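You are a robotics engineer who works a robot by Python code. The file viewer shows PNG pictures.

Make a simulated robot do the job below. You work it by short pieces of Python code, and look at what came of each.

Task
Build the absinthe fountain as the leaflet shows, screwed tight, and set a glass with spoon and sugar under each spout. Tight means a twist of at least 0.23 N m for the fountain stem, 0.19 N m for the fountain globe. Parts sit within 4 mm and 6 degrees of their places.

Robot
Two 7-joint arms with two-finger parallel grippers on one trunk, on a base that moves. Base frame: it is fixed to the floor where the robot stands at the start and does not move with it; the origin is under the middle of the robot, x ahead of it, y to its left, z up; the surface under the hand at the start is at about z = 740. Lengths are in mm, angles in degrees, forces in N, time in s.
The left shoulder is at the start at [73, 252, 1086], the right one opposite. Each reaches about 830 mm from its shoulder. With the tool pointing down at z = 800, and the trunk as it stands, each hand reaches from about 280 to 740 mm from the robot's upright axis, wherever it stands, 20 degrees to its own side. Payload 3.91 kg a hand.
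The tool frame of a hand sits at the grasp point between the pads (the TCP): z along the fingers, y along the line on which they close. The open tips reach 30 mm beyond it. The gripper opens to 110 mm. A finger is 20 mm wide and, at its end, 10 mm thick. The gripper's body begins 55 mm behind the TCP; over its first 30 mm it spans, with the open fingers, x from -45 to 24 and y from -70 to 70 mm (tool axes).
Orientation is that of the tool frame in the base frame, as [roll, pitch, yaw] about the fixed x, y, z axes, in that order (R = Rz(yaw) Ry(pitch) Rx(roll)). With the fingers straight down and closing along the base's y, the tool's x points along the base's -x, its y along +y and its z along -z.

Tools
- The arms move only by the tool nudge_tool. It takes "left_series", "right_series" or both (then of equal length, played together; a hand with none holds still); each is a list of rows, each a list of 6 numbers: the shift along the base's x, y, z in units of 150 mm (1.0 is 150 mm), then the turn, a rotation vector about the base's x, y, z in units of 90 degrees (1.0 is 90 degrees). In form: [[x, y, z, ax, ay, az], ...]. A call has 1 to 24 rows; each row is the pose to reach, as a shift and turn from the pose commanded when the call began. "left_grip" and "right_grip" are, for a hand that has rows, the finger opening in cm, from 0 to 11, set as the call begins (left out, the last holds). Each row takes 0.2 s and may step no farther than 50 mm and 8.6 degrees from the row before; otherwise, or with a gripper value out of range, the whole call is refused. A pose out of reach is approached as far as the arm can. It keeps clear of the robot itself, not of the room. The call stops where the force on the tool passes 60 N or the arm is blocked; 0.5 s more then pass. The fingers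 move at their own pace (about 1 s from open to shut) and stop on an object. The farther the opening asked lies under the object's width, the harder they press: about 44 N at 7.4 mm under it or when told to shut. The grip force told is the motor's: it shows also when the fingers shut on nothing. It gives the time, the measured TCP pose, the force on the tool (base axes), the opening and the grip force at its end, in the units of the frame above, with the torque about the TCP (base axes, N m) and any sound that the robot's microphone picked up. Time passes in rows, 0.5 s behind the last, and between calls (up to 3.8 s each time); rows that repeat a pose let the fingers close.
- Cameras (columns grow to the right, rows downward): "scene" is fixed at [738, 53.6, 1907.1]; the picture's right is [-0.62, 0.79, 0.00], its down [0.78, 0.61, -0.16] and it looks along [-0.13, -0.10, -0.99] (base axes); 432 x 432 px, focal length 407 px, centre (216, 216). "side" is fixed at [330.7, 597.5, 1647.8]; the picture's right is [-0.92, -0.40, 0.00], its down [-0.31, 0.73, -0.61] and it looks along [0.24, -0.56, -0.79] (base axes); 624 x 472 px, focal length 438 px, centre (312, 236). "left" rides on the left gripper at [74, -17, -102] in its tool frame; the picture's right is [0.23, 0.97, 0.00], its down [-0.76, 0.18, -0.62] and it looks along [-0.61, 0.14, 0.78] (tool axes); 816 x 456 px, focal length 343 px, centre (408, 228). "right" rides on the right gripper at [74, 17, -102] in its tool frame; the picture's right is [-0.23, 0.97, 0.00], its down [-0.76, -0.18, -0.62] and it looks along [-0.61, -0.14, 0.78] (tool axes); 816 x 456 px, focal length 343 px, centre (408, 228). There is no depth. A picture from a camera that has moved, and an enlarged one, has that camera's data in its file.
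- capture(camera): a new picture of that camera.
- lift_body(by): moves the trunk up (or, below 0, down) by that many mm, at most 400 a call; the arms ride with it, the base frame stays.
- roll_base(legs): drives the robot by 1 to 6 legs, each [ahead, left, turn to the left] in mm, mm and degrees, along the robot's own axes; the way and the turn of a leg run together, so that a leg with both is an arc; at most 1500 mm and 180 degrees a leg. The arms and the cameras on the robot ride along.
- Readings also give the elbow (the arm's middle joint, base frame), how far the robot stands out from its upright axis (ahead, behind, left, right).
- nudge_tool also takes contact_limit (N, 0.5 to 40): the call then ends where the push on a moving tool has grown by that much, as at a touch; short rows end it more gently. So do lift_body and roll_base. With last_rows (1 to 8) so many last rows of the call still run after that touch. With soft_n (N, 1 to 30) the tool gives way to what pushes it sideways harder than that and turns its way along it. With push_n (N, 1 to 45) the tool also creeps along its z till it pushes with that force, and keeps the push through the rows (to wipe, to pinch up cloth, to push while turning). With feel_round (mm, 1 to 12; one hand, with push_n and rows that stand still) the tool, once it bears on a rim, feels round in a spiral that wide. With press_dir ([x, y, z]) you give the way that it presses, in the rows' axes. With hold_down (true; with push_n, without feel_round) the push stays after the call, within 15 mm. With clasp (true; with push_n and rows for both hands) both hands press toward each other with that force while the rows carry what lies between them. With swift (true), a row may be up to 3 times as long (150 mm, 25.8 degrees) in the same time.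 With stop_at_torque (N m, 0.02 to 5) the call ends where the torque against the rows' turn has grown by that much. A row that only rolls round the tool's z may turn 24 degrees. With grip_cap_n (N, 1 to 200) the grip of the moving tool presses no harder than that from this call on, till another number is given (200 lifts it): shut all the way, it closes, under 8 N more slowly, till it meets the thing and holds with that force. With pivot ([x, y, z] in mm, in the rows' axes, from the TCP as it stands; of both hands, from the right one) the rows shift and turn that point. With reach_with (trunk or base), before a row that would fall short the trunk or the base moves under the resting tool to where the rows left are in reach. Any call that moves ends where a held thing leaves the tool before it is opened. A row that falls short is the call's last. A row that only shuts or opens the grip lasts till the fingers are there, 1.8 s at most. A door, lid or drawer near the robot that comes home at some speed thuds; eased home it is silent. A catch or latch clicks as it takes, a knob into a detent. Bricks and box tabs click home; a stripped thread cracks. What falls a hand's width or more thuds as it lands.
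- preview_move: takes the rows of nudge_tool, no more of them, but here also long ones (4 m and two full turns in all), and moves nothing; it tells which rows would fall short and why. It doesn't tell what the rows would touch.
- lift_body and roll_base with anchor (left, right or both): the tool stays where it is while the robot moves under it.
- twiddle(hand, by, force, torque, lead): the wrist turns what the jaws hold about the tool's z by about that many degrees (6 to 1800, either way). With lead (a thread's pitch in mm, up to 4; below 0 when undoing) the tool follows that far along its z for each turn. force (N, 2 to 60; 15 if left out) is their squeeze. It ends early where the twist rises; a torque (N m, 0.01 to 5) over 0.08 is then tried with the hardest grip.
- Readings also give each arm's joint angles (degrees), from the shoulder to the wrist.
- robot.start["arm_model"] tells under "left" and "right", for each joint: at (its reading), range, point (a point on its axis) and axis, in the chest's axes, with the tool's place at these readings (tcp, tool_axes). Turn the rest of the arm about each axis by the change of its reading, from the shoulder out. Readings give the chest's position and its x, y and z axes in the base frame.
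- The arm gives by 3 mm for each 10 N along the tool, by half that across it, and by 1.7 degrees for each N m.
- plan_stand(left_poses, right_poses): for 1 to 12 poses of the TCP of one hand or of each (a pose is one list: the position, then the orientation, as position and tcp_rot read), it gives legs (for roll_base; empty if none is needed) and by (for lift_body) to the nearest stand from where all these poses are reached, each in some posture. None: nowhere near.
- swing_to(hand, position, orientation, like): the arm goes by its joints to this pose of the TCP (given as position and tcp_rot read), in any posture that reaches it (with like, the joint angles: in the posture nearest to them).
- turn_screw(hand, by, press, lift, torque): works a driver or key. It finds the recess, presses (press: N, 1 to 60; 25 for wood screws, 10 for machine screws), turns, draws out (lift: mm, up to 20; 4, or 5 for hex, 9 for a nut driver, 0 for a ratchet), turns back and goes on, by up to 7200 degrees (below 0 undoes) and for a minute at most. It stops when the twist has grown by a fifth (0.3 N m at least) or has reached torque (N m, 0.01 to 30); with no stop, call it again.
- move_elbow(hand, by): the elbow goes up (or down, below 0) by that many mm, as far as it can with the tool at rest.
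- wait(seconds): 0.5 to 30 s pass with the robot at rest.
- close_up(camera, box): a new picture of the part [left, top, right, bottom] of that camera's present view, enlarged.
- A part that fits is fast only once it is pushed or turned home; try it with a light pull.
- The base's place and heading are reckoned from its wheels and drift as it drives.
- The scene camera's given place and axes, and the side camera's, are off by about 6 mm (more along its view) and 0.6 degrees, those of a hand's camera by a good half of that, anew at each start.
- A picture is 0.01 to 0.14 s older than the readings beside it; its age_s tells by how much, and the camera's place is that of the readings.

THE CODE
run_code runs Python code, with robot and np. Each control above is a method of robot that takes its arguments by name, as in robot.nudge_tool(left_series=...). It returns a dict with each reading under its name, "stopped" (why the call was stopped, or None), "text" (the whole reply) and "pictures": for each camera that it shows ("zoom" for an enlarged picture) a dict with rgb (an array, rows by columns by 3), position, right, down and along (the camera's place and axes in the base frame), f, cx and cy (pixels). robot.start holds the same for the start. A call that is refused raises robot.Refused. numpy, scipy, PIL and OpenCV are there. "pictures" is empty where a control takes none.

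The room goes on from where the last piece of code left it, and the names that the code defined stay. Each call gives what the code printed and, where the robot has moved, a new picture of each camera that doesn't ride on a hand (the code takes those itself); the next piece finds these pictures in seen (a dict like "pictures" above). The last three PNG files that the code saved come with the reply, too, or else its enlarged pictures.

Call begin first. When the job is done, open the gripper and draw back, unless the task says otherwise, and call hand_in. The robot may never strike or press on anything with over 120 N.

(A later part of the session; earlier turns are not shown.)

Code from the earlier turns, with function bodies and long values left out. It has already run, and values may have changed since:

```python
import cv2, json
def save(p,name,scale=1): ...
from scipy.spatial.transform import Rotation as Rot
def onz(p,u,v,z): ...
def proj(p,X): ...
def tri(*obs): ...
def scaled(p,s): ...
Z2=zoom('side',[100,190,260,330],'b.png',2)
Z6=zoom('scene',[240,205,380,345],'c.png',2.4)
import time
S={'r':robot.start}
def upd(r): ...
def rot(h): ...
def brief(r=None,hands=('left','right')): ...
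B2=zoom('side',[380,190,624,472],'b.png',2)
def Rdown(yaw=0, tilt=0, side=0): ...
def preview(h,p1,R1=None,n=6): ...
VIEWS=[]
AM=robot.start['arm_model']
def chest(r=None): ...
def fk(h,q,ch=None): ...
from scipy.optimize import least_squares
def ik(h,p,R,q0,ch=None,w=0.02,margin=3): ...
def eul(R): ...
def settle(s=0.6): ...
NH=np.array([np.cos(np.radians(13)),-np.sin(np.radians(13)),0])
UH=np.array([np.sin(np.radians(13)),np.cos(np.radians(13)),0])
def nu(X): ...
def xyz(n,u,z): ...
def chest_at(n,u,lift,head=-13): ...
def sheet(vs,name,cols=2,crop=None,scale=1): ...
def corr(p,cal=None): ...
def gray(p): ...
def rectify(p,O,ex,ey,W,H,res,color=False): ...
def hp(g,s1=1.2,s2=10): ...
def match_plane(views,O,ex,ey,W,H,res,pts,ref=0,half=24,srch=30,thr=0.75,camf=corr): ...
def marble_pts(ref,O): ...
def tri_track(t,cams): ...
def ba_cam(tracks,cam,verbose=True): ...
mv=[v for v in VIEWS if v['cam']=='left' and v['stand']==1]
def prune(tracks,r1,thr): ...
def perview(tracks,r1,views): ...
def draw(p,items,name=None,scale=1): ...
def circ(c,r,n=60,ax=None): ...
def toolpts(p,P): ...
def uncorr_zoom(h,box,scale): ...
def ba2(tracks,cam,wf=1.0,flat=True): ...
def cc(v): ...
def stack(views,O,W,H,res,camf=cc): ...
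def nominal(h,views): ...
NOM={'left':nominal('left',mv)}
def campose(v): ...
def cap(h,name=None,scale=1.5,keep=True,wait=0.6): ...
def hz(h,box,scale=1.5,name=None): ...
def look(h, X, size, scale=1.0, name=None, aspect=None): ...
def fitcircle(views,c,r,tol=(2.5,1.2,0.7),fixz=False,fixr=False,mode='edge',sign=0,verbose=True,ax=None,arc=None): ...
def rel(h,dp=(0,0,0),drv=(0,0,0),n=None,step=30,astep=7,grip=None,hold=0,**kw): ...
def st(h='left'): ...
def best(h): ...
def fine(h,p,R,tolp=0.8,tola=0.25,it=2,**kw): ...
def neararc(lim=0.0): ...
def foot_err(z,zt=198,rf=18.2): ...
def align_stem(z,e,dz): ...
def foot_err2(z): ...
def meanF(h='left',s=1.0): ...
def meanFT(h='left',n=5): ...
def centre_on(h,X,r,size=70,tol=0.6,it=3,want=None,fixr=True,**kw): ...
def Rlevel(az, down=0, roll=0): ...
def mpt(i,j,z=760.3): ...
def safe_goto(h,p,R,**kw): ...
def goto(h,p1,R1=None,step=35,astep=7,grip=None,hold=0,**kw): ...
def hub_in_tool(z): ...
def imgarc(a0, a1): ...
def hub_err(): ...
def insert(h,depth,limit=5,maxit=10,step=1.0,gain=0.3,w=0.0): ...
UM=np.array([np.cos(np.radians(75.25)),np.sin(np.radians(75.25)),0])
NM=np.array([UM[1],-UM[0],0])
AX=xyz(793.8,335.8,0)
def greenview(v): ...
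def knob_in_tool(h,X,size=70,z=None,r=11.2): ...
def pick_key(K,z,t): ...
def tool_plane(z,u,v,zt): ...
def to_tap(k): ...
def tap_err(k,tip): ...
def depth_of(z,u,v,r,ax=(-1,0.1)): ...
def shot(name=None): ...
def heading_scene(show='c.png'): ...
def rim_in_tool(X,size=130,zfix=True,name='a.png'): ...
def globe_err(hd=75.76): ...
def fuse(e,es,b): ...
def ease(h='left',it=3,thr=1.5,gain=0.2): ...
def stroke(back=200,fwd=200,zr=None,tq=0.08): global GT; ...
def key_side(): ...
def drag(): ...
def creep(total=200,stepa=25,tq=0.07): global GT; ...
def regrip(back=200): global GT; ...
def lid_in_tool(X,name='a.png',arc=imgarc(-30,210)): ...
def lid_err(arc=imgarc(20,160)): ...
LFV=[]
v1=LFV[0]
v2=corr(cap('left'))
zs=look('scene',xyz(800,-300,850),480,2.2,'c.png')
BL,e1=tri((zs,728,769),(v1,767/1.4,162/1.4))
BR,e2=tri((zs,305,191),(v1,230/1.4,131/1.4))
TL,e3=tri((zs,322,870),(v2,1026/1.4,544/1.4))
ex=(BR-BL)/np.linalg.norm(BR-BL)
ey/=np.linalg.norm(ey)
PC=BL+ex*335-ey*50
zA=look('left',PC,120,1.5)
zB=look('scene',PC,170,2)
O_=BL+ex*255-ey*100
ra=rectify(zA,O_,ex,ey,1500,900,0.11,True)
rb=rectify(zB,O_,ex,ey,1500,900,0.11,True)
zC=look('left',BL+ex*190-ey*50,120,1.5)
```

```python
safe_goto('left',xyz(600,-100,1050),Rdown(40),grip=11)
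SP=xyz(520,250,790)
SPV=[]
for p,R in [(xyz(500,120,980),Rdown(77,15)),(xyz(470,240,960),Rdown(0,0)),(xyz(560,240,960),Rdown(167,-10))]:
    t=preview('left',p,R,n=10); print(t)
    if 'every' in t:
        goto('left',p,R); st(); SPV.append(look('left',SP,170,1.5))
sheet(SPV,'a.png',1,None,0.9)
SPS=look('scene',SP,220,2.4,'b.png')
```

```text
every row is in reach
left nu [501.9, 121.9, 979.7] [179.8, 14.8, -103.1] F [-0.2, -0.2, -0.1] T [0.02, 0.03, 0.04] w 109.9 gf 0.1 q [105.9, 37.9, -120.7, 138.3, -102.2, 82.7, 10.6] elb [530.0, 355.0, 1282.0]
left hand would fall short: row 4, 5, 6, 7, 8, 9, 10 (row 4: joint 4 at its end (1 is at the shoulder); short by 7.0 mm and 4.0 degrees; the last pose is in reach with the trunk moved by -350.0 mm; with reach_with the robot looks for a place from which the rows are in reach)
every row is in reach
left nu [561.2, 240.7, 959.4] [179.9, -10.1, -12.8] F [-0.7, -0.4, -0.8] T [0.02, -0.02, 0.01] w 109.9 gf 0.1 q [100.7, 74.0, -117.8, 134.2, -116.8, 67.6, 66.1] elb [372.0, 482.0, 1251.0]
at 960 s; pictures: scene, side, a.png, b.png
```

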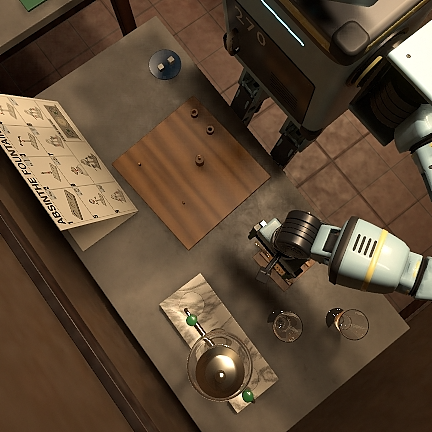

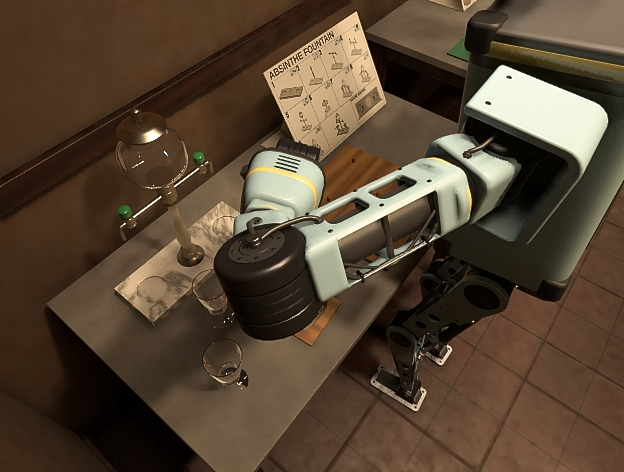

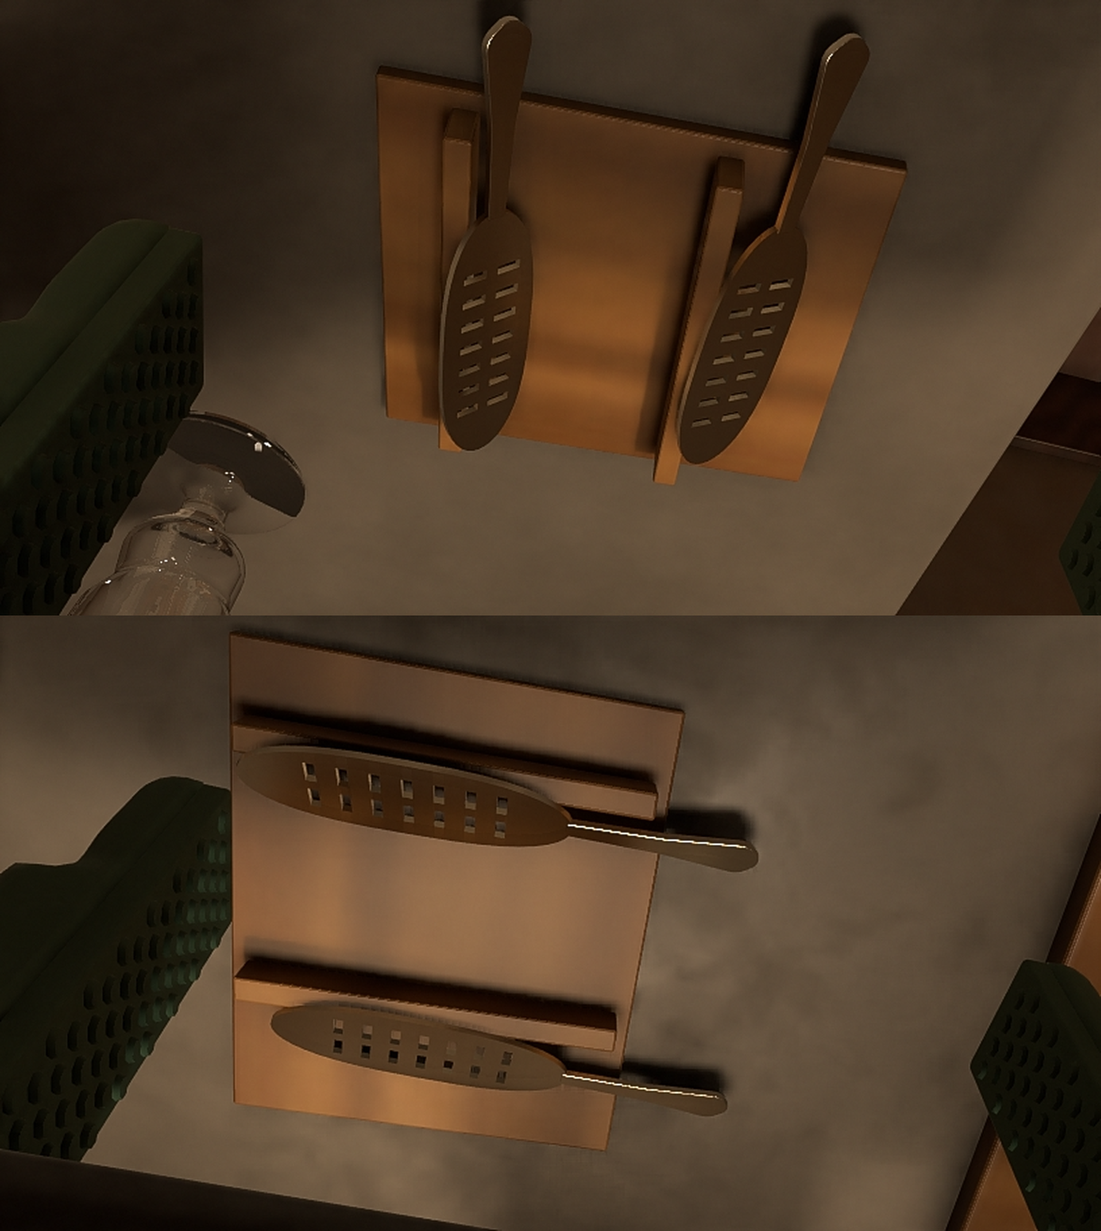

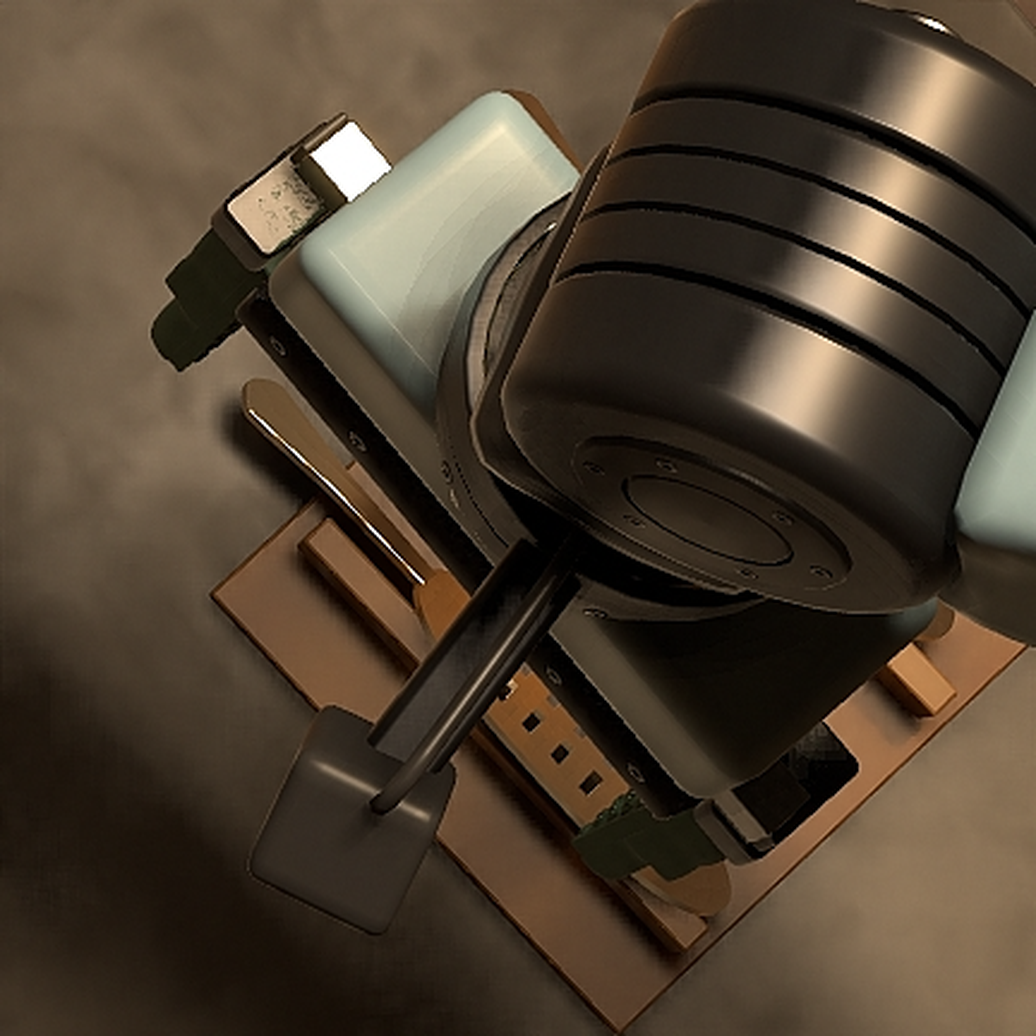

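```python
B2['cam']='side'; cB2=corr(B2); cZ6=corr(Z6)
a,b=SPV
k=1/0.9
pts={'far':dict(end=[(a,507*k,18*k),(b,759*k,(857-615)*k),(cZ6,117,266),(cB2,188,262)],jun=[(a,497*k,214*k),(b,569*k,(830-615)*k),(cZ6,223,378),(cB2,145,316)],tip=[(a,470*k,450*k),(b,238*k,(766-615)*k),(cZ6,386,570),(cB2,66,421)]),
     'near':dict(end=[(a,852*k,35*k),(b,727*k,(1104-615)*k),(cZ6,263,98),(cB2,297,312)],jun=[(a,788*k,230*k),(b,563*k,(1079-615)*k),(cZ6,360,213),(cB2,251,365)],tip=[(a,692*k,463*k),(b,271*k,(1022-615)*k),(cZ6,514,413),(cB2,169,468)])}
SPP={}
for s,d in pts.items():
    SPP[s]={}
    for nm,o in d.items():
        X,e=tri(*o); SPP[s][nm]=X; print(s,nm,nu(X),e)
for nm,o in [('rail far top end',[(a,457*k,139*k),(b,656*k,(805-615)*k)]),('rail near top end',[(a,729*k,190*k),(b,615*k,(1040-615)*k)]),('board corner',[(a,378*k,73*k),(b,683*k,(712-615)*k),(cZ6,93,388)]),('board corner2',[(a,906*k,168*k),(b,607*k,(1149-615)*k),(cZ6,375,128)])]:
    X,e=tri(*o); print(nm,nu(X),e)
```

```text
far end [542.  191.6 755.4] [1.8, 0.1, 2.0, 0.5]
far jun [538.2 248.5 757.9] [2.1, 0.6, 2.1, 0.8]
far tip [535.3 343.6 757.1] [4.1, 0.6, 0.9, 4.1]
near end [455.8 177.1 750.2] [1.7, 0.4, 2.1, 0.7]
near jun [456.1 234.2 754.7] [1.6, 0.9, 1.5, 0.8]
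near tip [458.7 329.6 756.6] [4.3, 1.2, 1.0, 3.9]
rail far top end [552.  225.5 759.5] [1.0, 1.0]
rail near top end [477.  221.4 760.5] [1.0, 1.0]
board corner [576.1 222.  743.2] [1.5, 1.0, 0.8]
board corner2 [426.7 213.3 742.8] [1.8, 1.0, 0.8]
at 960 s; pictures: none, as the robot has not moved
```

```python
safe_goto('left',xyz(600,200,1050),Rdown(110,0))
safe_goto('left',xyz(570,170,900),Rdown(77,35),step=25); st()
G1,e=tri((cZ6,354,902),(corr(Z2),825,639)); print(nu(G1),e)
G2=onz(cZ6,843,886,G1[2]); print(nu(G2))
ga=look('left',(G1+G2)/2-[0,0,60],230,1.5); save(ga,'a.png')
gs=look('scene',(G1+G2)/2,300,2.4)
G1,r1=fitcircle([cZ6,corr(Z2)],G1,36.5,mode='dark',tol=(3,1.5)); G2,r2=fitcircle([cZ6],G2,36.5,mode='dark',tol=(3,1.5),fixz=True)
```

```text
left nu [571.6, 169.0, 898.6] [180.0, 35.0, -103.0] F [0.0, 0.1, 0.3] T [0.02, 0.0, 0.02] w 109.9 gf 0.2 q [96.9, 28.0, -128.9, 115.0, -107.5, 90.3, 2.5] elb [554.0, 308.0, 1235.0]
[631.7 404.4 873.5] [0.2, 0.2]
[502.6 502.3 873.5]
circle nu [631.77, 404.26, 874.09] r 36.0 n [81, 78] mad 0.14
circle nu [502.93, 502.22, 873.47] r 36.06 n [83] mad 0.12
at 966 s; pictures: scene, side, a.png
```

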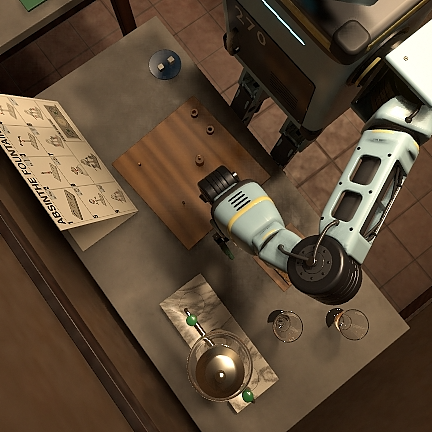

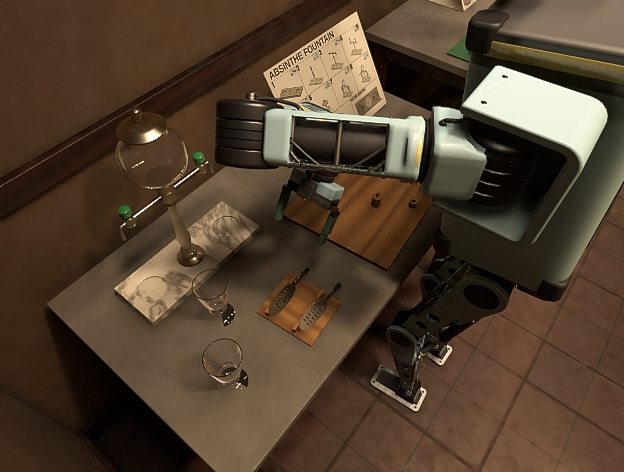

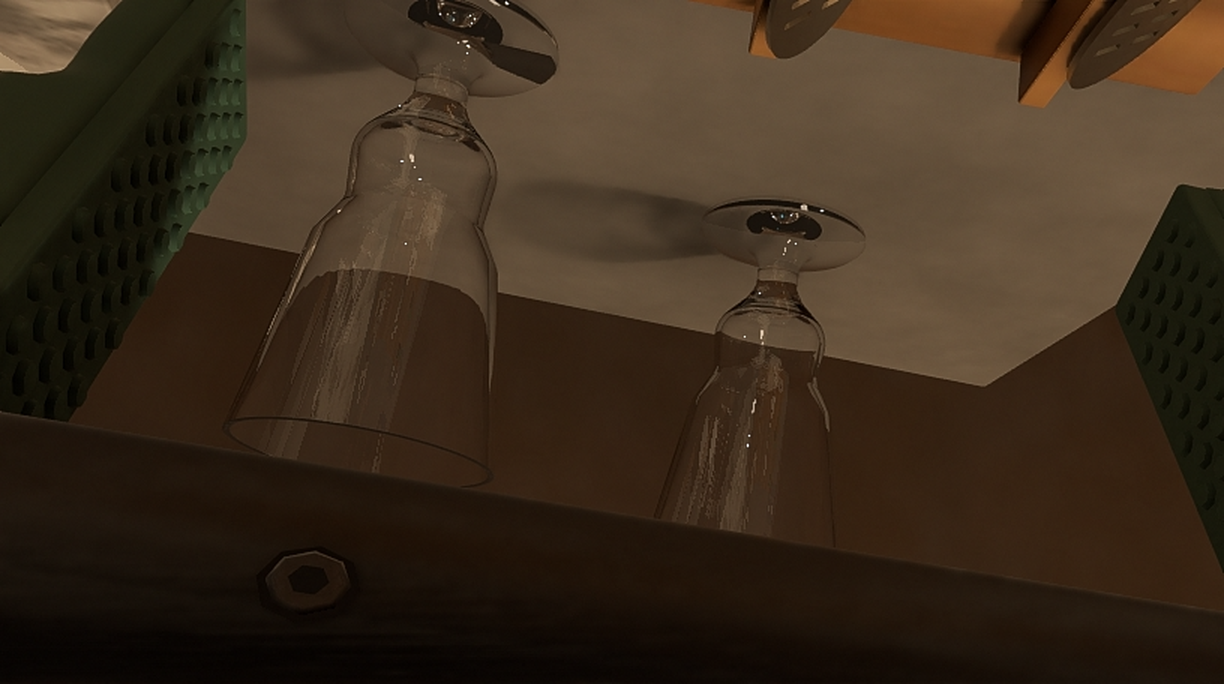

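```python
dv_=G1-ga['position']; dv_[2]=0; dv_/=np.linalg.norm(dv_); lat=np.cross(dv_,[0,0,1])
gb=corr(cap('left',keep=False))
ga2=look('left',G1-[0,0,75],200,1.5)
im=rectify(ga2,np.r_[G1[:2],890]-lat*60,lat,np.array([0,0,-1.]),720,1000,1/6,True); im=np.clip(im*1.8,0,255).astype(np.uint8)
for zz in range(740,891,10):
    y=int((890-zz)*6); cv2.line(im,(0,y),(40,y),(255,255,0),1); cv2.putText(im,str(zz),(42,y+4),0,0.45,(255,255,0),1)
for rr in range(-50,51,10):
    x_=int((60+rr)*6); cv2.line(im,(x_,970),(x_,1000),(255,255,0),1); cv2.putText(im,str(rr),(x_-10,965),0,0.45,(255,255,0),1)
save({'rgb':im},'a.png')
```

```text
at 967 s; pictures: scene, side, a.png
```

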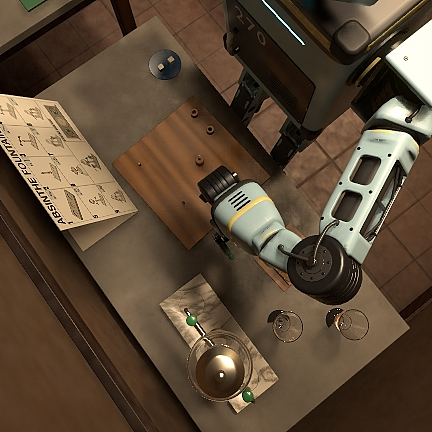

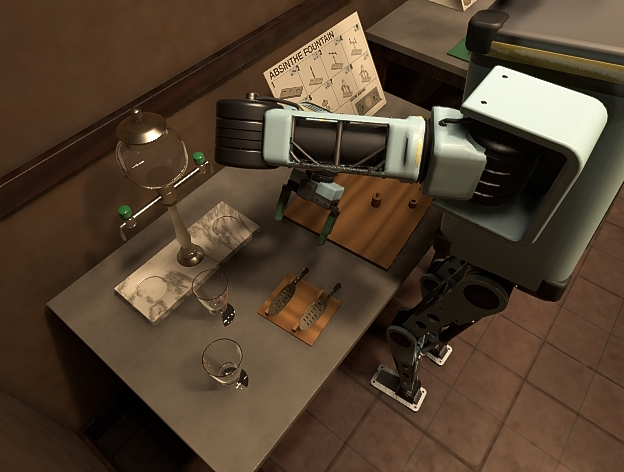

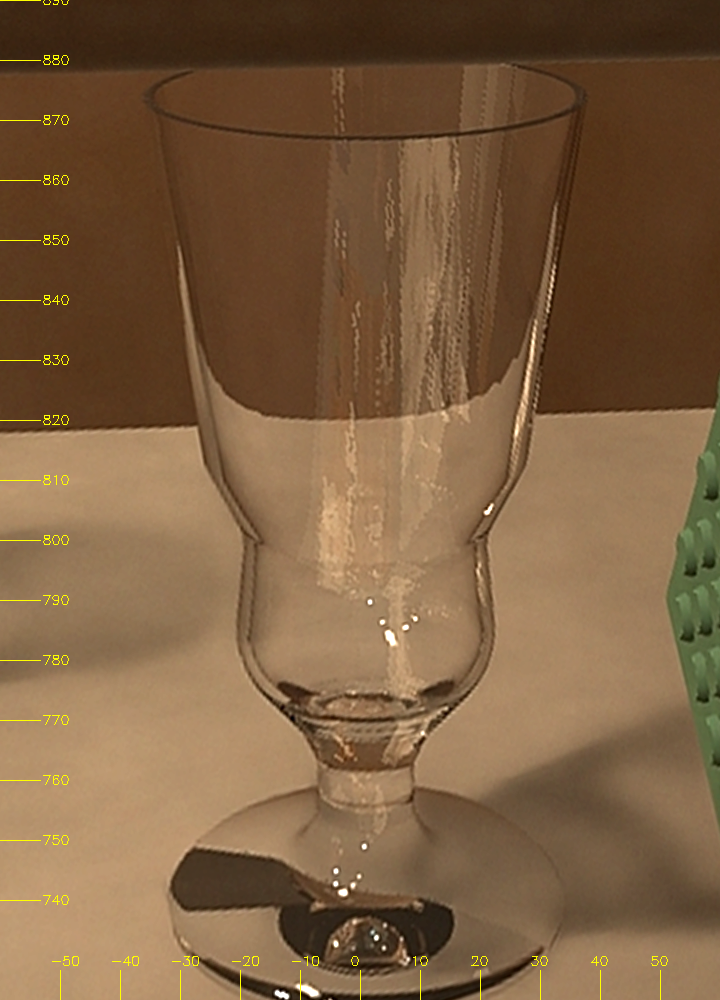

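```python
REC={'L':xyz(797.3,456.5,757),'R':xyz(790,216,757)}
def glass_tcp(c,zfoot,az,down,ahead=10):
    R=Rlevel(az,down); return np.r_[c[:2],zfoot+47]-R.apply([0,0,ahead]),R
def best_sol(p,R,ch,q0s,h='left'):
    out=[]
    for q0 in q0s:
        q,e=ik(h,p,R,q0,ch,w=0.01,margin=8)
        if e<1.5: out.append(q)
    return out
Q0=[[40,30,-60,90,-120,40,60],[40,30,-60,90,20,-40,-20]]
for (n_,u_,lift) in [(246,-82,160),(246,-82,40),(130,50,60),(130,50,0)]:
    ch=chest_at(n_,u_,lift); print('stand',n_,u_,lift)
    for nm,c,zf_ in [('G1',G1,740),('G2',G2,740),('recL',REC['L'],757),('recR',REC['R'],757)]:
        for az in (-40,-13,15):
            p,R=glass_tcp(c,zf_,az,25); s=best_sol(p,R,ch,Q0[:1])
            print('  ',nm,az,[(np.round(q).astype(int).tolist(),nu(fk('left',q,ch)[2][3]).round().tolist()) for q in s])
```

```text
stand 246 -82 160
   G1 -40 [([16, 70, -60, 76, -143, -32, 25], [288.0, 475.0, 1120.0])]
   G1 -13 [([-16, 41, 1, 92, -156, 2, 17], [176.0, 388.0, 1012.0])]
   G1 15 [([2, -11, 40, 98, -156, 24, -32], [239.0, 124.0, 923.0])]
   G2 -40 [([-6, 76, -52, 66, -141, -56, 25], [245.0, 487.0, 1148.0])]
   G2 -13 [([-40, 52, 8, 86, -149, -22, 23], [123.0, 435.0, 1097.0])]
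   G2 15 [([-27, 15, 30, 99, -156, 9, 6], [92.0, 273.0, 979.0])]
   recL -40 [([48, 36, -13, 11, -59, 58, -111], [451.0, 361.0, 1063.0])]
   recL -13 [([30, 51, -43, 58, -145, -5, 28], [358.0, 416.0, 1052.0])]
   recL 15 [([40, -8, 64, 67, -156, 26, -65], [442.0, 150.0, 978.0])]
   recR -40 [([35, 47, -57, 77, -153, -1, 27], [378.0, 395.0, 1040.0])]
   recR -13 [([14, -8, 18, 86, -156, 28, -37], [314.0, 132.0, 927.0])]
   recR 15 []
stand 246 -82 40
   G1 -40 [([41, 96, -75, 105, -119, -34, 9], [313.0, 504.0, 1137.0])]
   G1 -13 [([-24, 44, 24, 119, -153, 14, 23], [153.0, 411.0, 955.0])]
   G1 15 []
   G2 -40 [([23, 102, -83, 92, -121, -65, 12], [314.0, 502.0, 1167.0])]
   G2 -13 [([-56, 47, 39, 109, -156, -17, 35], [100.0, 426.0, 1073.0])]
   G2 15 [([-29, 17, 41, 123, -156, 20, 20], [68.0, 288.0, 927.0])]
   recL -40 [([91, 77, -105, 74, -156, -30, 55], [398.0, 488.0, 1078.0])]
   recL -13 [([19, 66, -12, 93, -154, 12, 41], [323.0, 471.0, 984.0])]
   recL 15 []
   recR -40 [([40, 62, -41, 109, -156, 16, 34], [374.0, 455.0, 965.0])]
   recR -13 []
   recR 15 []
stand 130 50 60
   G1 -40 [([24, 66, -34, 105, -153, 4, 31], [214.0, 600.0, 1001.0])]
   G1 -13 [([12, 4, 15, 115, -156, 43, -18], [155.0, 334.0, 817.0])]
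   G1 15 []
   G2 -40 [([35, 93, -74, 108, -111, -33, -2], [196.0, 636.0, 1139.0])]
   G2 -13 [([-22, 37, 19, 121, -156, 17, 17], [21.0, 509.0, 943.0])]
   G2 15 []
   recL -40 [([50, 40, -20, 65, -86, 35, -57], [331.0, 508.0, 930.0])]
   recL -13 [([41, 31, -11, 81, -156, 31, 9], [308.0, 466.0, 884.0])]
   recL 15 []
   recR -40 [([59, 34, -53, 85, -156, 24, 27], [373.0, 467.0, 927.0])]
   recR -13 []
   recR 15 [([104, 11, -127, 75, -156, 78, 128], [510.0, 339.0, 1082.0])]
stand 130 50 0
   G1 -40 [([21, 74, -20, 116, -153, 9, 37], [213.0, 619.0, 980.0])]
   G1 -13 [([23, -2, 22, 126, -156, 57, -22], [186.0, 300.0, 752.0])]
   G1 15 []
   G2 -40 [([54, 104, -83, 118, -111, -31, 0], [185.0, 632.0, 1134.0])]
   G2 -13 [([-22, 38, 29, 132, -152, 22, 19], [16.0, 519.0, 913.0])]
   G2 15 []
   recL -40 [([57, 49, -23, 79, -91, 34, -40], [327.0, 547.0, 896.0])]
   recL -13 [([49, 36, -10, 93, -156, 41, 15], [314.0, 492.0, 835.0])]
   recL 15 []
   recR -40 [([69, 38, -51, 97, -154, 34, 29], [387.0, 490.0, 880.0])]
   recR -13 []
   recR 15 [([117, 17, -120, 88, -156, 86, 123], [527.0, 373.0, 1050.0])]
at 967 s; pictures: none, as the robot has not moved
```

```python
def ik_fast(h,p,R,q0,ch,wc=0.0,iters=60):
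    # damped least squares with a pull away from the joint limits
    m=AM[h];rg=np.array(m['range']);mid=rg.mean(1);hr=(rg[:,1]-rg[:,0])/2
    ax=np.array(m['axis']);ax=ax/np.linalg.norm(ax,axis=1)[:,None];P0=np.array(m['point']);at=np.array(m['at'])
    cp,cR=ch; pt=cR.T@(p-cp); Rt=cR.T@R.as_matrix(); q=np.array(q0,float); tcp=np.array(m['tcp']); TA=np.array(m['tool_axes']).T
    for it in range(iters):
        Rm=np.eye(3);t=np.zeros(3);A=[];Pj=[]
        for i in range(7):
            A.append(Rm@ax[i]);Pj.append(Rm@P0[i]+t); Ri=cv2.Rodrigues(ax[i]*np.radians(q[i]-at[i]))[0]
            t=t+Rm@(P0[i]-Ri@P0[i]);Rm=Rm@Ri
        A=np.array(A);Pj=np.array(Pj);x=Rm@tcp+t
        e=np.r_[pt-x,300*cv2.Rodrigues(Rt@(Rm@TA).T)[0].ravel()]
        J=np.vstack([np.cross(A,x-Pj).T,300*A.T])*np.pi/180
        Ji=J.T@np.linalg.inv(J@J.T+0.05*np.eye(6)); s=(q-mid)/hr
        dq=Ji@e+(np.eye(7)-np.linalg.pinv(J)@J)@(-wc*np.sign(s)*np.abs(s)**7)
        dq*=min(1,15/max(1e-9,np.abs(dq).max())); q=np.clip(q+dq,rg[:,0],rg[:,1])
        if np.linalg.norm(e)<0.3 and np.abs(dq).max()<0.1: break
    return q,np.linalg.norm(e),Pj@cR.T+cp,np.minimum(q-rg[:,0],rg[:,1]-q).min()
t0=time.time()
for (n_,u_,lift) in [(230,80,160),(230,80,80),(200,150,120),(130,120,80),(130,50,80)]:
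    ch=chest_at(n_,u_,lift); print('stand',n_,u_,lift)
    for nm,c,zf_,azs in [('G2',G2,740,(-50,-70)),('recL',REC['L'],757,(-50,-70,-85)),('G1',G1,740,(-45,-60)),('recR',REC['R'],757,(-35,-50))]:
        for az in azs:
            p,R=glass_tcp(c,zf_,az,25); q,e,P,mg=ik_fast('left',p,R,[50,45,-45,90,-110,25,0],ch,wc=15)
            print('  ',nm,az,np.round(q).astype(int).tolist(),'e',round(e),'mg',round(mg),'elb',nu(P[3]).round().tolist())
print(time.time()-t0)
```

```text
stand 230 80 160
   G2 -50 [24, 79, -88, 92, -125, -43, 0] e 0 mg 39 elb [265.0, 653.0, 1163.0]
   G2 -70 [-20, 46, 7, 81, -53, 61, -111] e 0 mg 46 elb [157.0, 574.0, 1038.0]
   recL -50 [32, 36, -25, 53, -61, 39, -91] e 0 mg 51 elb [374.0, 520.0, 1012.0]
   recL -70 [57, 26, -30, 5, -61, 73, -118] e 7 mg 3 elb [464.0, 481.0, 1058.0]
   recL -85 [52, 32, -35, 23, -62, 79, -113] e 43 mg 21 elb [488.0, 470.0, 1080.0]
   G1 -45 [26, 64, -70, 94, -106, -19, -18] e 0 mg 50 elb [299.0, 619.0, 1093.0]
   G1 -60 [1, 46, -18, 86, -57, 34, -95] e 0 mg 58 elb [235.0, 564.0, 1012.0]
   recR -35 [17, -4, -3, 79, -148, 29, -41] e 0 mg 16 elb [317.0, 305.0, 930.0]
   recR -50 [31, 25, -42, 74, -117, 16, -32] e 0 mg 47 elb [378.0, 453.0, 975.0]
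stand 230 80 80
   G2 -50 [6, 95, -63, 110, -119, -46, -7] e 0 mg 34 elb [290.0, 666.0, 1168.0]
   G2 -70 [-26, 44, 26, 100, -56, 63, -100] e 0 mg 40 elb [131.0, 574.0, 990.0]
   recL -50 [35, 53, -28, 82, -64, 29, -70] e 0 mg 62 elb [357.0, 590.0, 973.0]
   recL -70 [45, 47, -28, 63, -58, 58, -89] e 0 mg 57 elb [403.0, 568.0, 969.0]
   recL -85 [60, 43, -38, 42, -56, 78, -102] e 0 mg 37 elb [462.0, 544.0, 990.0]
   G1 -45 [-7, 61, -13, 115, -102, 3, -33] e 0 mg 29 elb [229.0, 621.0, 1008.0]
   G1 -60 [-3, 59, -10, 107, -55, 24, -85] e 0 mg 37 elb [238.0, 616.0, 998.0]
   recR -35 [21, -5, -4, 103, -159, 44, -28] e 0 mg 5 elb [318.0, 300.0, 839.0]
   recR -50 [29, 19, -20, 99, -137, 38, -24] e 0 mg 27 elb [357.0, 432.0, 861.0]
stand 200 150 120
   G2 -50 [4, 80, -55, 109, -116, -29, -15] e 0 mg 35 elb [231.0, 726.0, 1128.0]
   G2 -70 [-21, 51, 3, 100, -53, 46, -102] e 0 mg 44 elb [135.0, 661.0, 1022.0]
   recL -50 [39, 41, -37, 71, -70, 25, -70] e 0 mg 64 elb [362.0, 606.0, 983.0]
   recL -70 [48, 35, -33, 49, -63, 55, -93] e 0 mg 47 elb [410.0, 578.0, 993.0]
   recL -85 [68, 24, -40, 11, -62, 79, -115] e 4 mg 9 elb [493.0, 519.0, 1044.0]
   G1 -45 [-1, 34, -11, 106, -118, 23, -38] e 0 mg 38 elb [187.0, 582.0, 933.0]
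   G1 -60 [13, 52, -33, 99, -67, 18, -75] e 0 mg 45 elb [251.0, 655.0, 994.0]
   recR -35 [24, -14, -3, 82, -164, 33, -32] e 2 mg 0 elb [316.0, 319.0, 899.0]
   recR -50 [33, 9, -26, 79, -139, 30, -28] e 0 mg 25 elb [360.0, 441.0, 906.0]
stand 130 120 80
   G2 -50 [31, 86, -69, 109, -122, -26, -1] e 0 mg 35 elb [198.0, 702.0, 1119.0]
   G2 -70 [-8, 61, -1, 97, -44, 45, -100] e 0 mg 47 elb [130.0, 664.0, 1013.0]
   recL -50 [55, 38, -35, 60, -71, 34, -70] e 0 mg 58 elb [353.0, 565.0, 961.0]
   recL -70 [71, 29, -34, 25, -64, 66, -99] e 0 mg 23 elb [426.0, 517.0, 1001.0]
   recL -85 [76, 27, -37, 17, -66, 81, -106] e 38 mg 15 elb [468.0, 482.0, 1047.0]
   G1 -45 [16, 45, -19, 104, -116, 21, -26] e 0 mg 40 elb [192.0, 602.0, 927.0]
   G1 -60 [28, 55, -34, 96, -66, 23, -70] e 0 mg 48 elb [233.0, 635.0, 971.0]
   recR -35 [40, -4, -11, 79, -163, 36, -18] e 0 mg 1 elb [320.0, 345.0, 869.0]
   recR -50 [53, 20, -43, 74, -131, 25, -14] e 0 mg 33 elb [373.0, 468.0, 917.0]
stand 130 50 80
   G2 -50 [-18, 51, 16, 98, -52, 38, -90] e 0 mg 46 elb [77.0, 566.0, 991.0]
   G2 -70 [-6, 61, 3, 85, -41, 57, -105] e 0 mg 58 elb [137.0, 595.0, 1013.0]
   recL -50 [58, 38, -29, 46, -65, 45, -82] e 0 mg 44 elb [363.0, 497.0, 973.0]
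   recL -70 [74, 32, -32, 17, -65, 73, -104] e 26 mg 15 elb [453.0, 441.0, 1044.0]
   recL -85 [76, 32, -35, 17, -67, 86, -107] e 66 mg 15 elb [458.0, 441.0, 1055.0]
   G1 -45 [60, 71, -83, 97, -108, -13, -5] e 0 mg 47 elb [266.0, 608.0, 1068.0]
   G1 -60 [23, 55, -22, 88, -57, 35, -82] e 0 mg 56 elb [218.0, 568.0, 972.0]
   recR -35 [40, 7, -12, 81, -152, 36, -19] e 0 mg 12 elb [318.0, 336.0, 869.0]
   recR -50 [59, 33, -54, 74, -112, 18, -20] e 0 mg 52 elb [375.0, 461.0, 953.0]
1.226984977722168
at 967 s; pictures: none, as the robot has not moved
```

```python
safe_goto('left',xyz(560,150,1150),Rdown(100,0))
r=upd(robot.roll_base(legs=[[-26,141,0]])); brief(r); print(nu(list(r['robot x, y, heading'][:2])+[0]))
STAND=2
DR=np.zeros(3); DC=xyz(794,336,0)
def W(p): return Rot.from_euler('z',DR[2],degrees=True).apply(np.asarray(p,float)-DC)+DC+[DR[0],DR[1],0]
def Wi(p): return Rot.from_euler('z',-DR[2],degrees=True).apply(np.asarray(p,float)-DC-[DR[0],DR[1],0])+DC
def WR(): return Rot.from_euler('z',DR[2],degrees=True)
def pos(h): return W(S['r'][h+'_position'])
def rot(h): return WR()*Rot.from_euler('xyz',S['r'][h+'_tcp_rot'],degrees=True)
def towor(p):
    if p['cam'] in('left','right'):
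        p['position']=W(p['position'])
        for k in('right','down','along'): p[k]=WR().apply(np.array(p[k],float))
    return p
def cap(h,name=None,scale=1.5,keep=True,wait=0.6):
    if wait: settle(wait)
    r=robot.capture(camera=h); p=dict(r['pictures'][h]); p['cam']=h; p['stand']=STAND; towor(p)
    if h in NOM: p['tp'],p['tR']=campose(p)
    elif h in('left','right'): p['tp']=pos(h); p['tR']=rot(h)
    if keep: VIEWS.append(p)
    if name: save(p,name,scale)
    return p
def hz(h,box,scale=1.5,name=None):
    z=dict(robot.close_up(camera=h,box=[int(round(b)) for b in box])['pictures']['zoom']); z['cam']=h; z['stand']=STAND; towor(z)
    if h in NOM: z['tp'],z['tR']=campose(z)
    elif h in('left','right'): z['tp']=pos(h); z['tR']=rot(h)
    if scale!=1: z=scaled(z,scale)
    z=corr(z); z['corrected']=True
    if name: save(z,name)
    return z
def st(h='left'):
    r=S['r']; print(h,'nu',nu(pos(h)).round(1).tolist(),np.round(eul(rot(h)),1).tolist(),'F',r[h+'_wrist_force'],'T',r[h+'_ft_torque'],'w',r[h+'_grip_width'],'gf',r[h+'_finger_force'],'q',r[h+'_joint angles'],'elb',nu(r[h+'_elbow']).round(0).tolist())
def swing(h,p,R,like=None):
    a=dict(hand=h,position=[float(x) for x in Wi(p)],orientation=eul(WR().inv()*R))
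    if like is not None: a['like']=[float(x) for x in like]
    r=upd(robot.swing_to(**a))
    if r['stopped']: print(r['text'])
    return r
print(seen['scene']['position'],seen['side']['position'])
DV2=[]
for p,R in [(xyz(650,300,1060),Rdown(-5,0)),(xyz(660,330,1020),Rdown(15,0)),(xyz(670,250,1020),Rdown(25,0))]:
    t=preview('left',p,R,n=10); print(t)
    if 'every' in t: goto('left',p,R); st(); DV2.append(cap('left'))
sheet(DV2,'a.png',2,300)
```

```text
t 972.1 stopped: None | base [234.4, 16.8, -12.7] chest [215.8, 20.9, 1261.3]
  left [588.0, 174.2, 1150.8] [179.8, 0.0, -80.1] F [-0.3, 0.7, 0.6] T [0.02, -0.01, 0.0] w 109.9 gf 0.0 
     q [123.4, 57.2, -102.4, 131.2, -73.1, 88.3, 5.0] elb [534.0, 475.5, 1343.1]
  right [403.8, -469.4, 1249.3] [179.9, 0.2, 130.3] F [-0.2, 0.7, 0.7] T [0.01, 0.0, 0.02] w 109.8 gf 0.0 
     q [159.6, 85.5, -119.7, 119.6, -69.0, 115.4, -105.4] elb [143.2, -560.5, 1297.2]
[224.6  69.1   0. ]
[ 738.    53.6 1907.1] [ 330.7  597.5 1647.8]
every row is in reach
left nu [649.4, 300.6, 1060.2] [-179.9, 0.1, 175.1] F [0.9, -0.1, -0.4] T [0.0, -0.01, 0.0] w 109.9 gf 0.0 q [107.3, 47.6, -103.9, 108.3, -85.8, 81.6, -112.5] elb [470.0, 549.0, 1293.0]
every row is in reach
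left nu [660.1, 328.9, 1019.4] [-179.9, -0.1, -165.1] F [-0.4, 0.2, 0.7] T [-0.03, -0.01, 0.01] w 109.9 gf 0.1 q [103.1, 49.9, -105.6, 105.1, -89.4, 78.0, -97.6] elb [463.0, 557.0, 1273.0]
every row is in reach
left nu [669.2, 249.0, 1020.2] [-179.9, 0.0, -154.9] F [0.2, 0.5, -0.7] T [-0.03, -0.02, 0.01] w 109.9 gf 0.1 q [102.6, 37.8, -104.9, 101.6, -88.4, 77.6, -79.2] elb [504.0, 504.0, 1273.0]
at 982 s; pictures: scene, side, a.png
```

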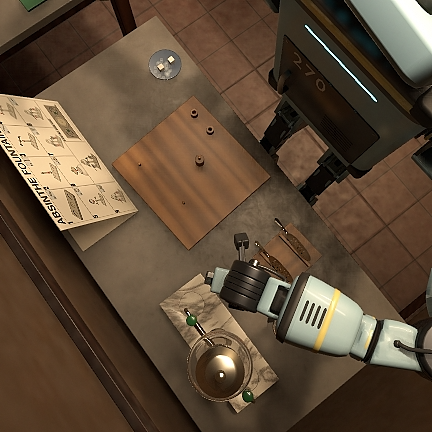

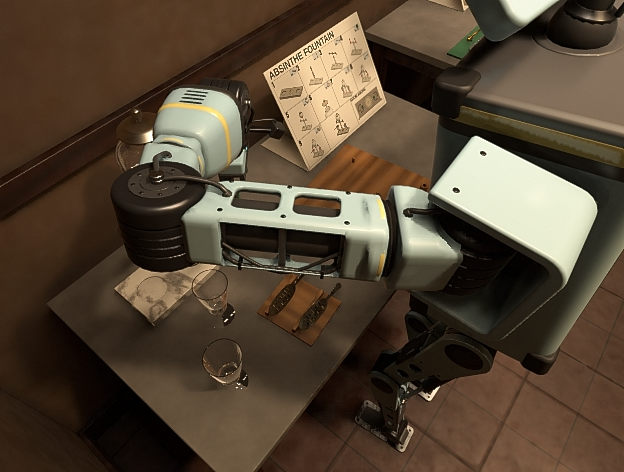

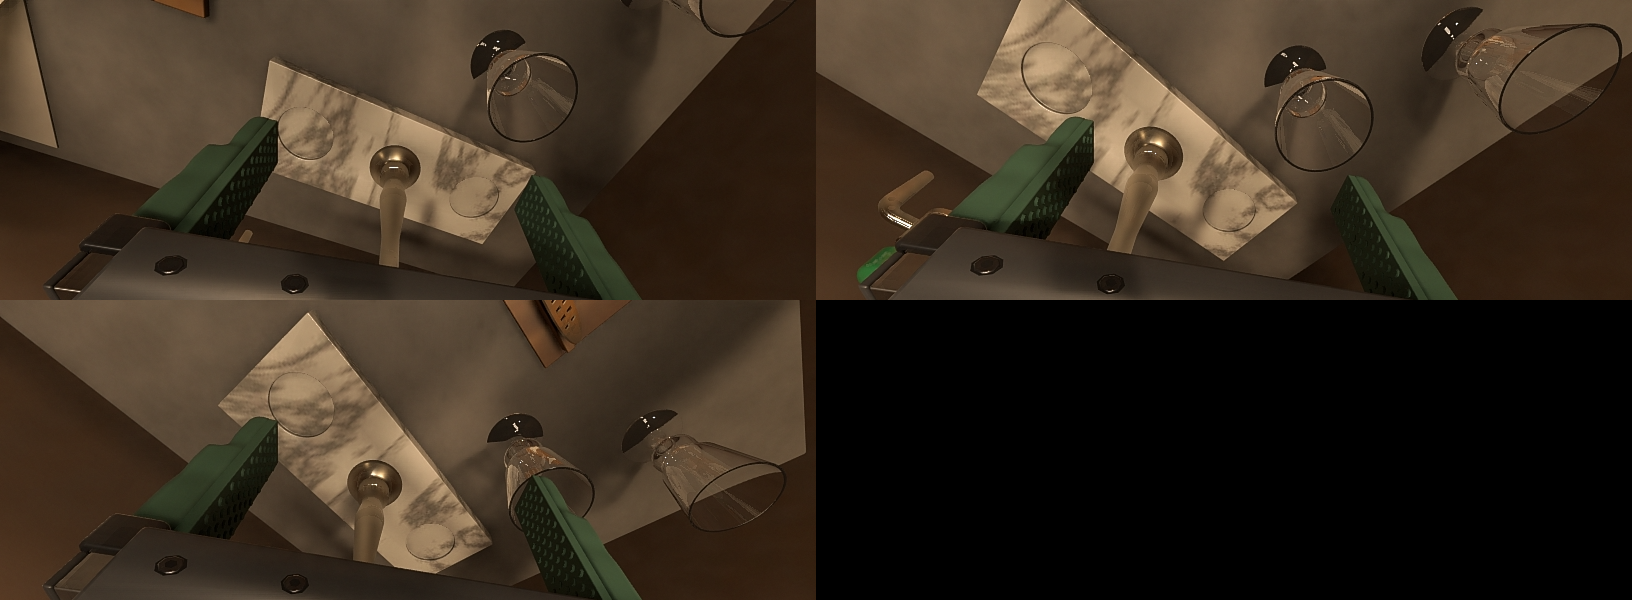

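```python
Om=xyz(797-100,339-200,760.3)
REFM=hp(cv2.cvtColor(stack(mv,Om,800,400,0.5),cv2.COLOR_RGB2GRAY).astype(np.float32))
def marble_shift(v,srch=24,half=20,thr=0.8):
    g=hp(rectify(corr(v) if not v.get('corrected') else v,Om,UH,NH,800,400,0.5)); P=[];Q=[]
    for (i,j) in MPTS:
        T=REFM[j-half:j+half+1,i-half:i+half+1]; j0=max(0,j-half-srch);i0=max(0,i-half-srch)
        m=cv2.matchTemplate(g[j0:j+half+srch+1,i0:i+half+srch+1],T,cv2.TM_CCOEFF_NORMED); _,mx,_,(a,b)=cv2.minMaxLoc(m)
        if mx<thr or a in(0,m.shape[1]-1) or b in (0,m.shape[0]-1): continue
        da=0.5*(m[b,a-1]-m[b,a+1])/(m[b,a-1]-2*m[b,a]+m[b,a+1]); db=0.5*(m[b-1,a]-m[b+1,a])/(m[b-1,a]-2*m[b,a]+m[b+1,a])
        P.append(Om+(i0+a+da+half)*.5*UH+(j0+b+db+half)*.5*NH);Q.append(Om+i*.5*UH+j*.5*NH)
    P=np.array(P);Q=np.array(Q)
    if len(P)<6: print('few matches',len(P)); return None
    s=least_squares(lambda x:((Rot.from_euler('z',x[2],degrees=True).apply(P-DC)+DC+[x[0],x[1],0])-Q)[:,:2].ravel(),np.zeros(3),loss='cauchy',f_scale=0.4)
    print('marble: n',len(P),'shift',s.x.round(2).tolist(),'mad',round(float(np.median(np.abs(s.fun))),2)); return s.x
MPTS=marble_pts(mv[0],Om)
xs=[marble_shift(v) for v in DV2]
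# ---- clearance model
def boxpts(x,y,z,s=8):
    g=[np.linspace(a,b,max(2,int(np.ceil((b-a)/s))+1)) for a,b in (x,y,z)]
    G=np.stack(np.meshgrid(*g,indexing='ij'),-1); m=np.zeros(G.shape[:3],bool); m[[0,-1]]=1; m[:,[0,-1]]=1; m[:,:,[0,-1]]=1
    return G[m]
def grip_pts(w,h='left'):
    s=-1 if h=='left' else 1; F=[]
    for k in(1,-1):
        F+= [boxpts((-10,10),sorted((k*w/2,k*(w/2+10.5))),(4,30),4),boxpts((-11,11),sorted((k*w/2,k*(w/2+15.5))),(-55,4),6)]
    B=[boxpts((-21,21),(-58,58),(-72,-55)),boxpts((-24,24),(-58,58),(-105,-72)),boxpts((-45,-24),(-20,20),(-105,-62)),boxpts((70,106),sorted((s*0,s*37)),(-132,-93)),boxpts((35,95),(-25,25),(-140,-115))]
    th=np.linspace(0,2*np.pi,20,endpoint=False)
    for zz in range(-150,-104,9): B.append(np.c_[40*np.cos(th),40*np.sin(th),0*th+zz])
    return np.vstack(F),np.vstack(B)
def seg_d(P,a,b):
    ab=b-a; t=np.clip((P-a)@ab/(ab@ab),0,1); return np.linalg.norm(P-a-t[:,None]*ab,axis=1)
def cyl_d(P,c,r,z0,z1):
    dr=np.linalg.norm(P[:,:2]-c[:2],axis=1)-r; dz=np.maximum(z0-P[:,2],P[:,2]-z1)
    return np.where((dr>0)&(dz>0),np.hypot(dr,dz),np.maximum(dr,dz))
def box_d(P,c,e1,e2,h):
    Q=np.abs(np.c_[(P-c)@e1,(P-c)@e2,P[:,2]-c[2]])-h; return np.linalg.norm(np.maximum(Q,0),axis=1)+np.minimum(Q.max(1),0)
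def glass_d(P,c):
    zz=P[:,2]-c[2]; rr=np.interp(zz,[0,4,14,24,38,46,60,73,134],[33,33,9,9,21.5,21.5,21,27,37]); dr=np.linalg.norm(P[:,:2]-c[:2],axis=1)-rr
    dz=np.maximum(-zz,zz-134); return np.where((dr>0)&(dz>0),np.hypot(dr,dz),np.maximum(dr,dz))
GL={'G1':np.r_[G1[:2],740.],'G2':np.r_[G2[:2],740.]}; EXTRA={}
def obstacles(P):
    A=AX*[1,1,0]; o={}
    o['table']=box_d(P,xyz(660,-5,720),NH,UH,np.array([303,650,20]))
    o['marble']=box_d(P,A+[0,0,750],NM,UM,np.array([70,176,10.3]))
    o['stem']=np.minimum(cyl_d(P,A,18.5,760,1035),cyl_d(P,A,34,760,770))
    o['globe']=np.minimum(np.minimum(np.linalg.norm(P-(A+[0,0,1085]),axis=1)-66,cyl_d(P,A,44,1100,1168)),cyl_d(P,A,10,1150,1196))
    o['manifold']=seg_d(P,A-UM*120+[0,0,986],A+UM*120+[0,0,986])-7
    o['tap']=np.minimum(*[cyl_d(P,A+s*95.3*UM,12,972,1024) for s in(1,-1)])
    o['spout']=np.minimum(*[cyl_d(P,A+s*120.3*UM,4.5,SPOUTZ,992) for s in(1,-1)])
    for k,c in GL.items(): o[k]=glass_d(P,c)
    o['rack']=box_d(P,xyz(502,262,755),NH,UH,np.array([78,88,17]))
    o['board']=np.minimum(box_d(P,xyz(553,-80,745),NH,UH,np.array([170,185,6])),box_d(P,xyz(550,-110,770),NH,UH,np.array([125,115,32])))
    o['leaflet']=np.where((nu3(P)[:,1]<-70)&(nu3(P)[:,1]>-525)&(P[:,2]<1030),((735+(P[:,2]-745)*0.57)-nu3(P)[:,0])*0.87,np.maximum(20,np.maximum(nu3(P)[:,1]+87,P[:,2]-1010)))
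    o['wall']=np.minimum(965-P@NH,825-P@UH)
    for k,f in EXTRA.items(): o[k]=f(P)
    return o
def nu3(P): return np.c_[P@NH,P@UH,P[:,2]]
SPOUTZ=945
def clearance(p,R,w,q=None,h='left',ch=None):
    F,B=grip_pts(w,h); out={}
    for nm,P,r in [('finger',p+R.apply(F),0),('body',p+R.apply(B),0),('wrist',(p+R.apply([0,0,-190]))[None],68)]:
        for k,d in obstacles(P).items(): out[(nm,k)]=d.min()-r
    if q is not None:
        J=fk(h,q,ch)[2]; J=np.array([W(j) for j in J])
        for nm,a,b,r in [('forearm',J[3],J[5],68),('upper',J[1],J[3],68)]:
            for k,d in obstacles(np.linspace(a,b,14)).items(): out[(nm,k)]=d.min()-r
    return out
def path_check(h,p1,R1,w=None,n=10,ignore=(),p0=None,R0=None,q0=None,ch=None,show=3):
    p0=pos(h) if p0 is None else p0; R0=rot(h) if R0 is None else R0; q=np.array(S['r'][h+'_joint angles']) if q0 is None else q0
    w=S['r'][h+'_grip_width'] if w is None else w; ch=ch or chest(); rv=(R1*R0.inv()).as_rotvec(); worst={}; mg=999; emax=0
    for i in range(1,n+1):
        p=p0+(np.asarray(p1)-p0)*i/n; R=Rot.from_rotvec(rv*i/n)*R0
        q,e,_,m=ik_fast(h,Wi(p),WR().inv()*R,q,ch,wc=3,iters=12); mg=min(mg,m); emax=max(emax,e)
        for k,d in clearance(p,R,w,q,h,ch).items():
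            if k[1] in ignore or k in ignore: continue
            worst[k]=min(worst.get(k,1e9),d)
    s=sorted(worst.items(),key=lambda a:a[1])
    if show: print('  clear',[(k,round(d)) for k,d in s[:show]],'q',np.round(q).astype(int).tolist(),'mg',round(mg),'e',round(emax))
    return s[0][1],q
def safe_goto(h,p,R,ignore=(),minc=12,**kw):
    c,q=path_check(h,p,R,w=max(S['r'][h+'_grip_width'],10*(kw.get('grip') or 0)),ignore=ignore,show=0)
    if c<minc: path_check(h,p,R,ignore=ignore); raise RuntimeError('clearance')
    t=preview(h,p,R,n=10)
    if 'every row' not in t: raise RuntimeError(t)
    r=goto(h,p,R,**kw)
    if r['stopped']: raise RuntimeError(r['stopped'])
    return r
for p,R in [(xyz(650,300,1060),Rdown(-5,0)),(xyz(660,330,1020),Rdown(15,0))]: path_check('left',p,R)
```

```text
marble: n 76 shift [-1.13, -2.41, 0.05] mad 0.1
marble: n 63 shift [0.38, -2.47, 0.16] mad 0.11
marble: n 72 shift [0.07, -2.16, 0.1] mad 0.12
  clear [(('body', 'globe'), 38), (('wrist', 'globe'), 48), (('forearm', 'globe'), 48)] q [106, 48, -103, 108, -86, 82, -112] mg 33 e 0
  clear [(('body', 'globe'), 18), (('wrist', 'globe'), 31), (('forearm', 'globe'), 31)] q [102, 50, -105, 105, -90, 78, -97] mg 37 e 0
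at 982 s; pictures: none, as the robot has not moved
```

```python
DR=np.mean(xs,0); print(DR.round(2).tolist())
for v in DV2: towor(v); v['tp'],v['tR']=campose(v)
c2=[corr(v) for v in DV2]
g1,_=fitcircle(c2[:2]+[cZ6],G1,36,mode='dark',tol=(3,1.5)); g2,_=fitcircle(c2[1:]+[cZ6],G2,36,mode='dark',tol=(3,1.5),fixz=True)
for zz in (930,940,950): print(zz,proj(c2[1],AX-120.3*UM+[0,0,zz]))
sz=look('scene',AX+[0,0,760],420,2); print('marble by scene cam',marble_shift(sz))
safe_goto('left',xyz(560,330,1120),Rdown(70))
r=upd(robot.lift_body(by=-70)); brief(r)
ch=chest(); p=pos('left');R=rot('left');q=np.array(S['r']['left_joint angles'])
def pre(c,zf,az,back,up=0,down=25):
    p,R=glass_tcp(c,zf,az,down); d=R.apply([0,0,1]); d[2]=0; d/=np.linalg.norm(d); return p-d*back+[0,0,up],R
WP=[(xyz(540,450,1050),Rdown(115,-10)),(xyz(520,520,1000),Rlevel(-65,45)),pre(G2,740,-65,95,150),pre(G2,740,-65,95,0),pre(G2,740,-65,0,0)]
for p1,R1 in WP:
    c,q=path_check('left',p1,R1,w=80,p0=p,R0=R,q0=q,ch=ch); p,R=p1,R1; print('    elb',nu(fk('left',q,ch)[2][3]).round())
```

```text
[-0.23, -2.35, 0.1]
circle nu [631.7, 404.08, 874.21] r 35.97 n [90, 90, 82] mad 0.23
circle nu [502.61, 502.18, 873.47] r 36.15 n [59, 67, 84] mad 0.22
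930 [136.2 158.4]
940 [125.9 166. ]
950 [114.8 174.2]
marble: n 30 shift [0.02, -0.41, 0.1] mad 0.14
marble by scene cam [ 0.  -0.4  0.1]
t 986.6 stopped: None | base [234.4, 16.9, -12.7] chest [263.7, 9.6, 1190.3]
  left [621.2, 199.8, 1052.0] [-179.9, 0.2, -110.0] F [0.4, 0.1, 0.3] T [0.01, -0.03, 0.0] w 109.9 gf 0.1 
     q [93.5, 61.7, -56.1, 136.4, -83.3, 108.5, -24.1] elb [570.2, 488.6, 1142.6]
  right [434.7, -478.1, 1114.0] [-172.1, -10.4, 129.6] F [-0.9, -0.8, 0.5] T [0.03, -0.02, 0.04] w 109.8 gf 0.1 
     q [166.9, 85.7, -125.4, 120.2, -68.6, 115.6, -105.2] elb [193.5, -571.5, 1213.9]
  clear [(('forearm', 'wall'), 106), (('upper', 'wall'), 106), (('body', 'globe'), 113)] q [98, 96, -65, 136, -79, 87, -11] mg 7 e 0
    elb [ 269.  655. 1196.]
  clear [(('finger', 'G2'), 98), (('forearm', 'wall'), 107), (('upper', 'wall'), 107)] q [104, 119, -95, 124, -52, 52, -66] mg 8 e 0
    elb [ 136.  625. 1200.]
  clear [(('wrist', 'wall'), 37), (('forearm', 'wall'), 37), (('finger', 'G2'), 66)] q [113, 128, -119, 105, -25, 64, -110] mg 19 e 0
    elb [  90.  600. 1166.]
  clear [(('forearm', 'wall'), 23), (('finger', 'table'), 29), (('body', 'table'), 37)] q [145, 128, -147, 85, -36, 67, -118] mg 0 e 46
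    elb [ 122.  591. 1057.]
  clear [(('finger', 'G2'), 19), (('body', 'G2'), 20), (('finger', 'table'), 29)] q [161, 144, -147, 98, -64, 67, -96] mg 0 e 28
    elb [123. 531. 970.]
at 987 s; pictures: scene, side, 1464_zoom.png
```

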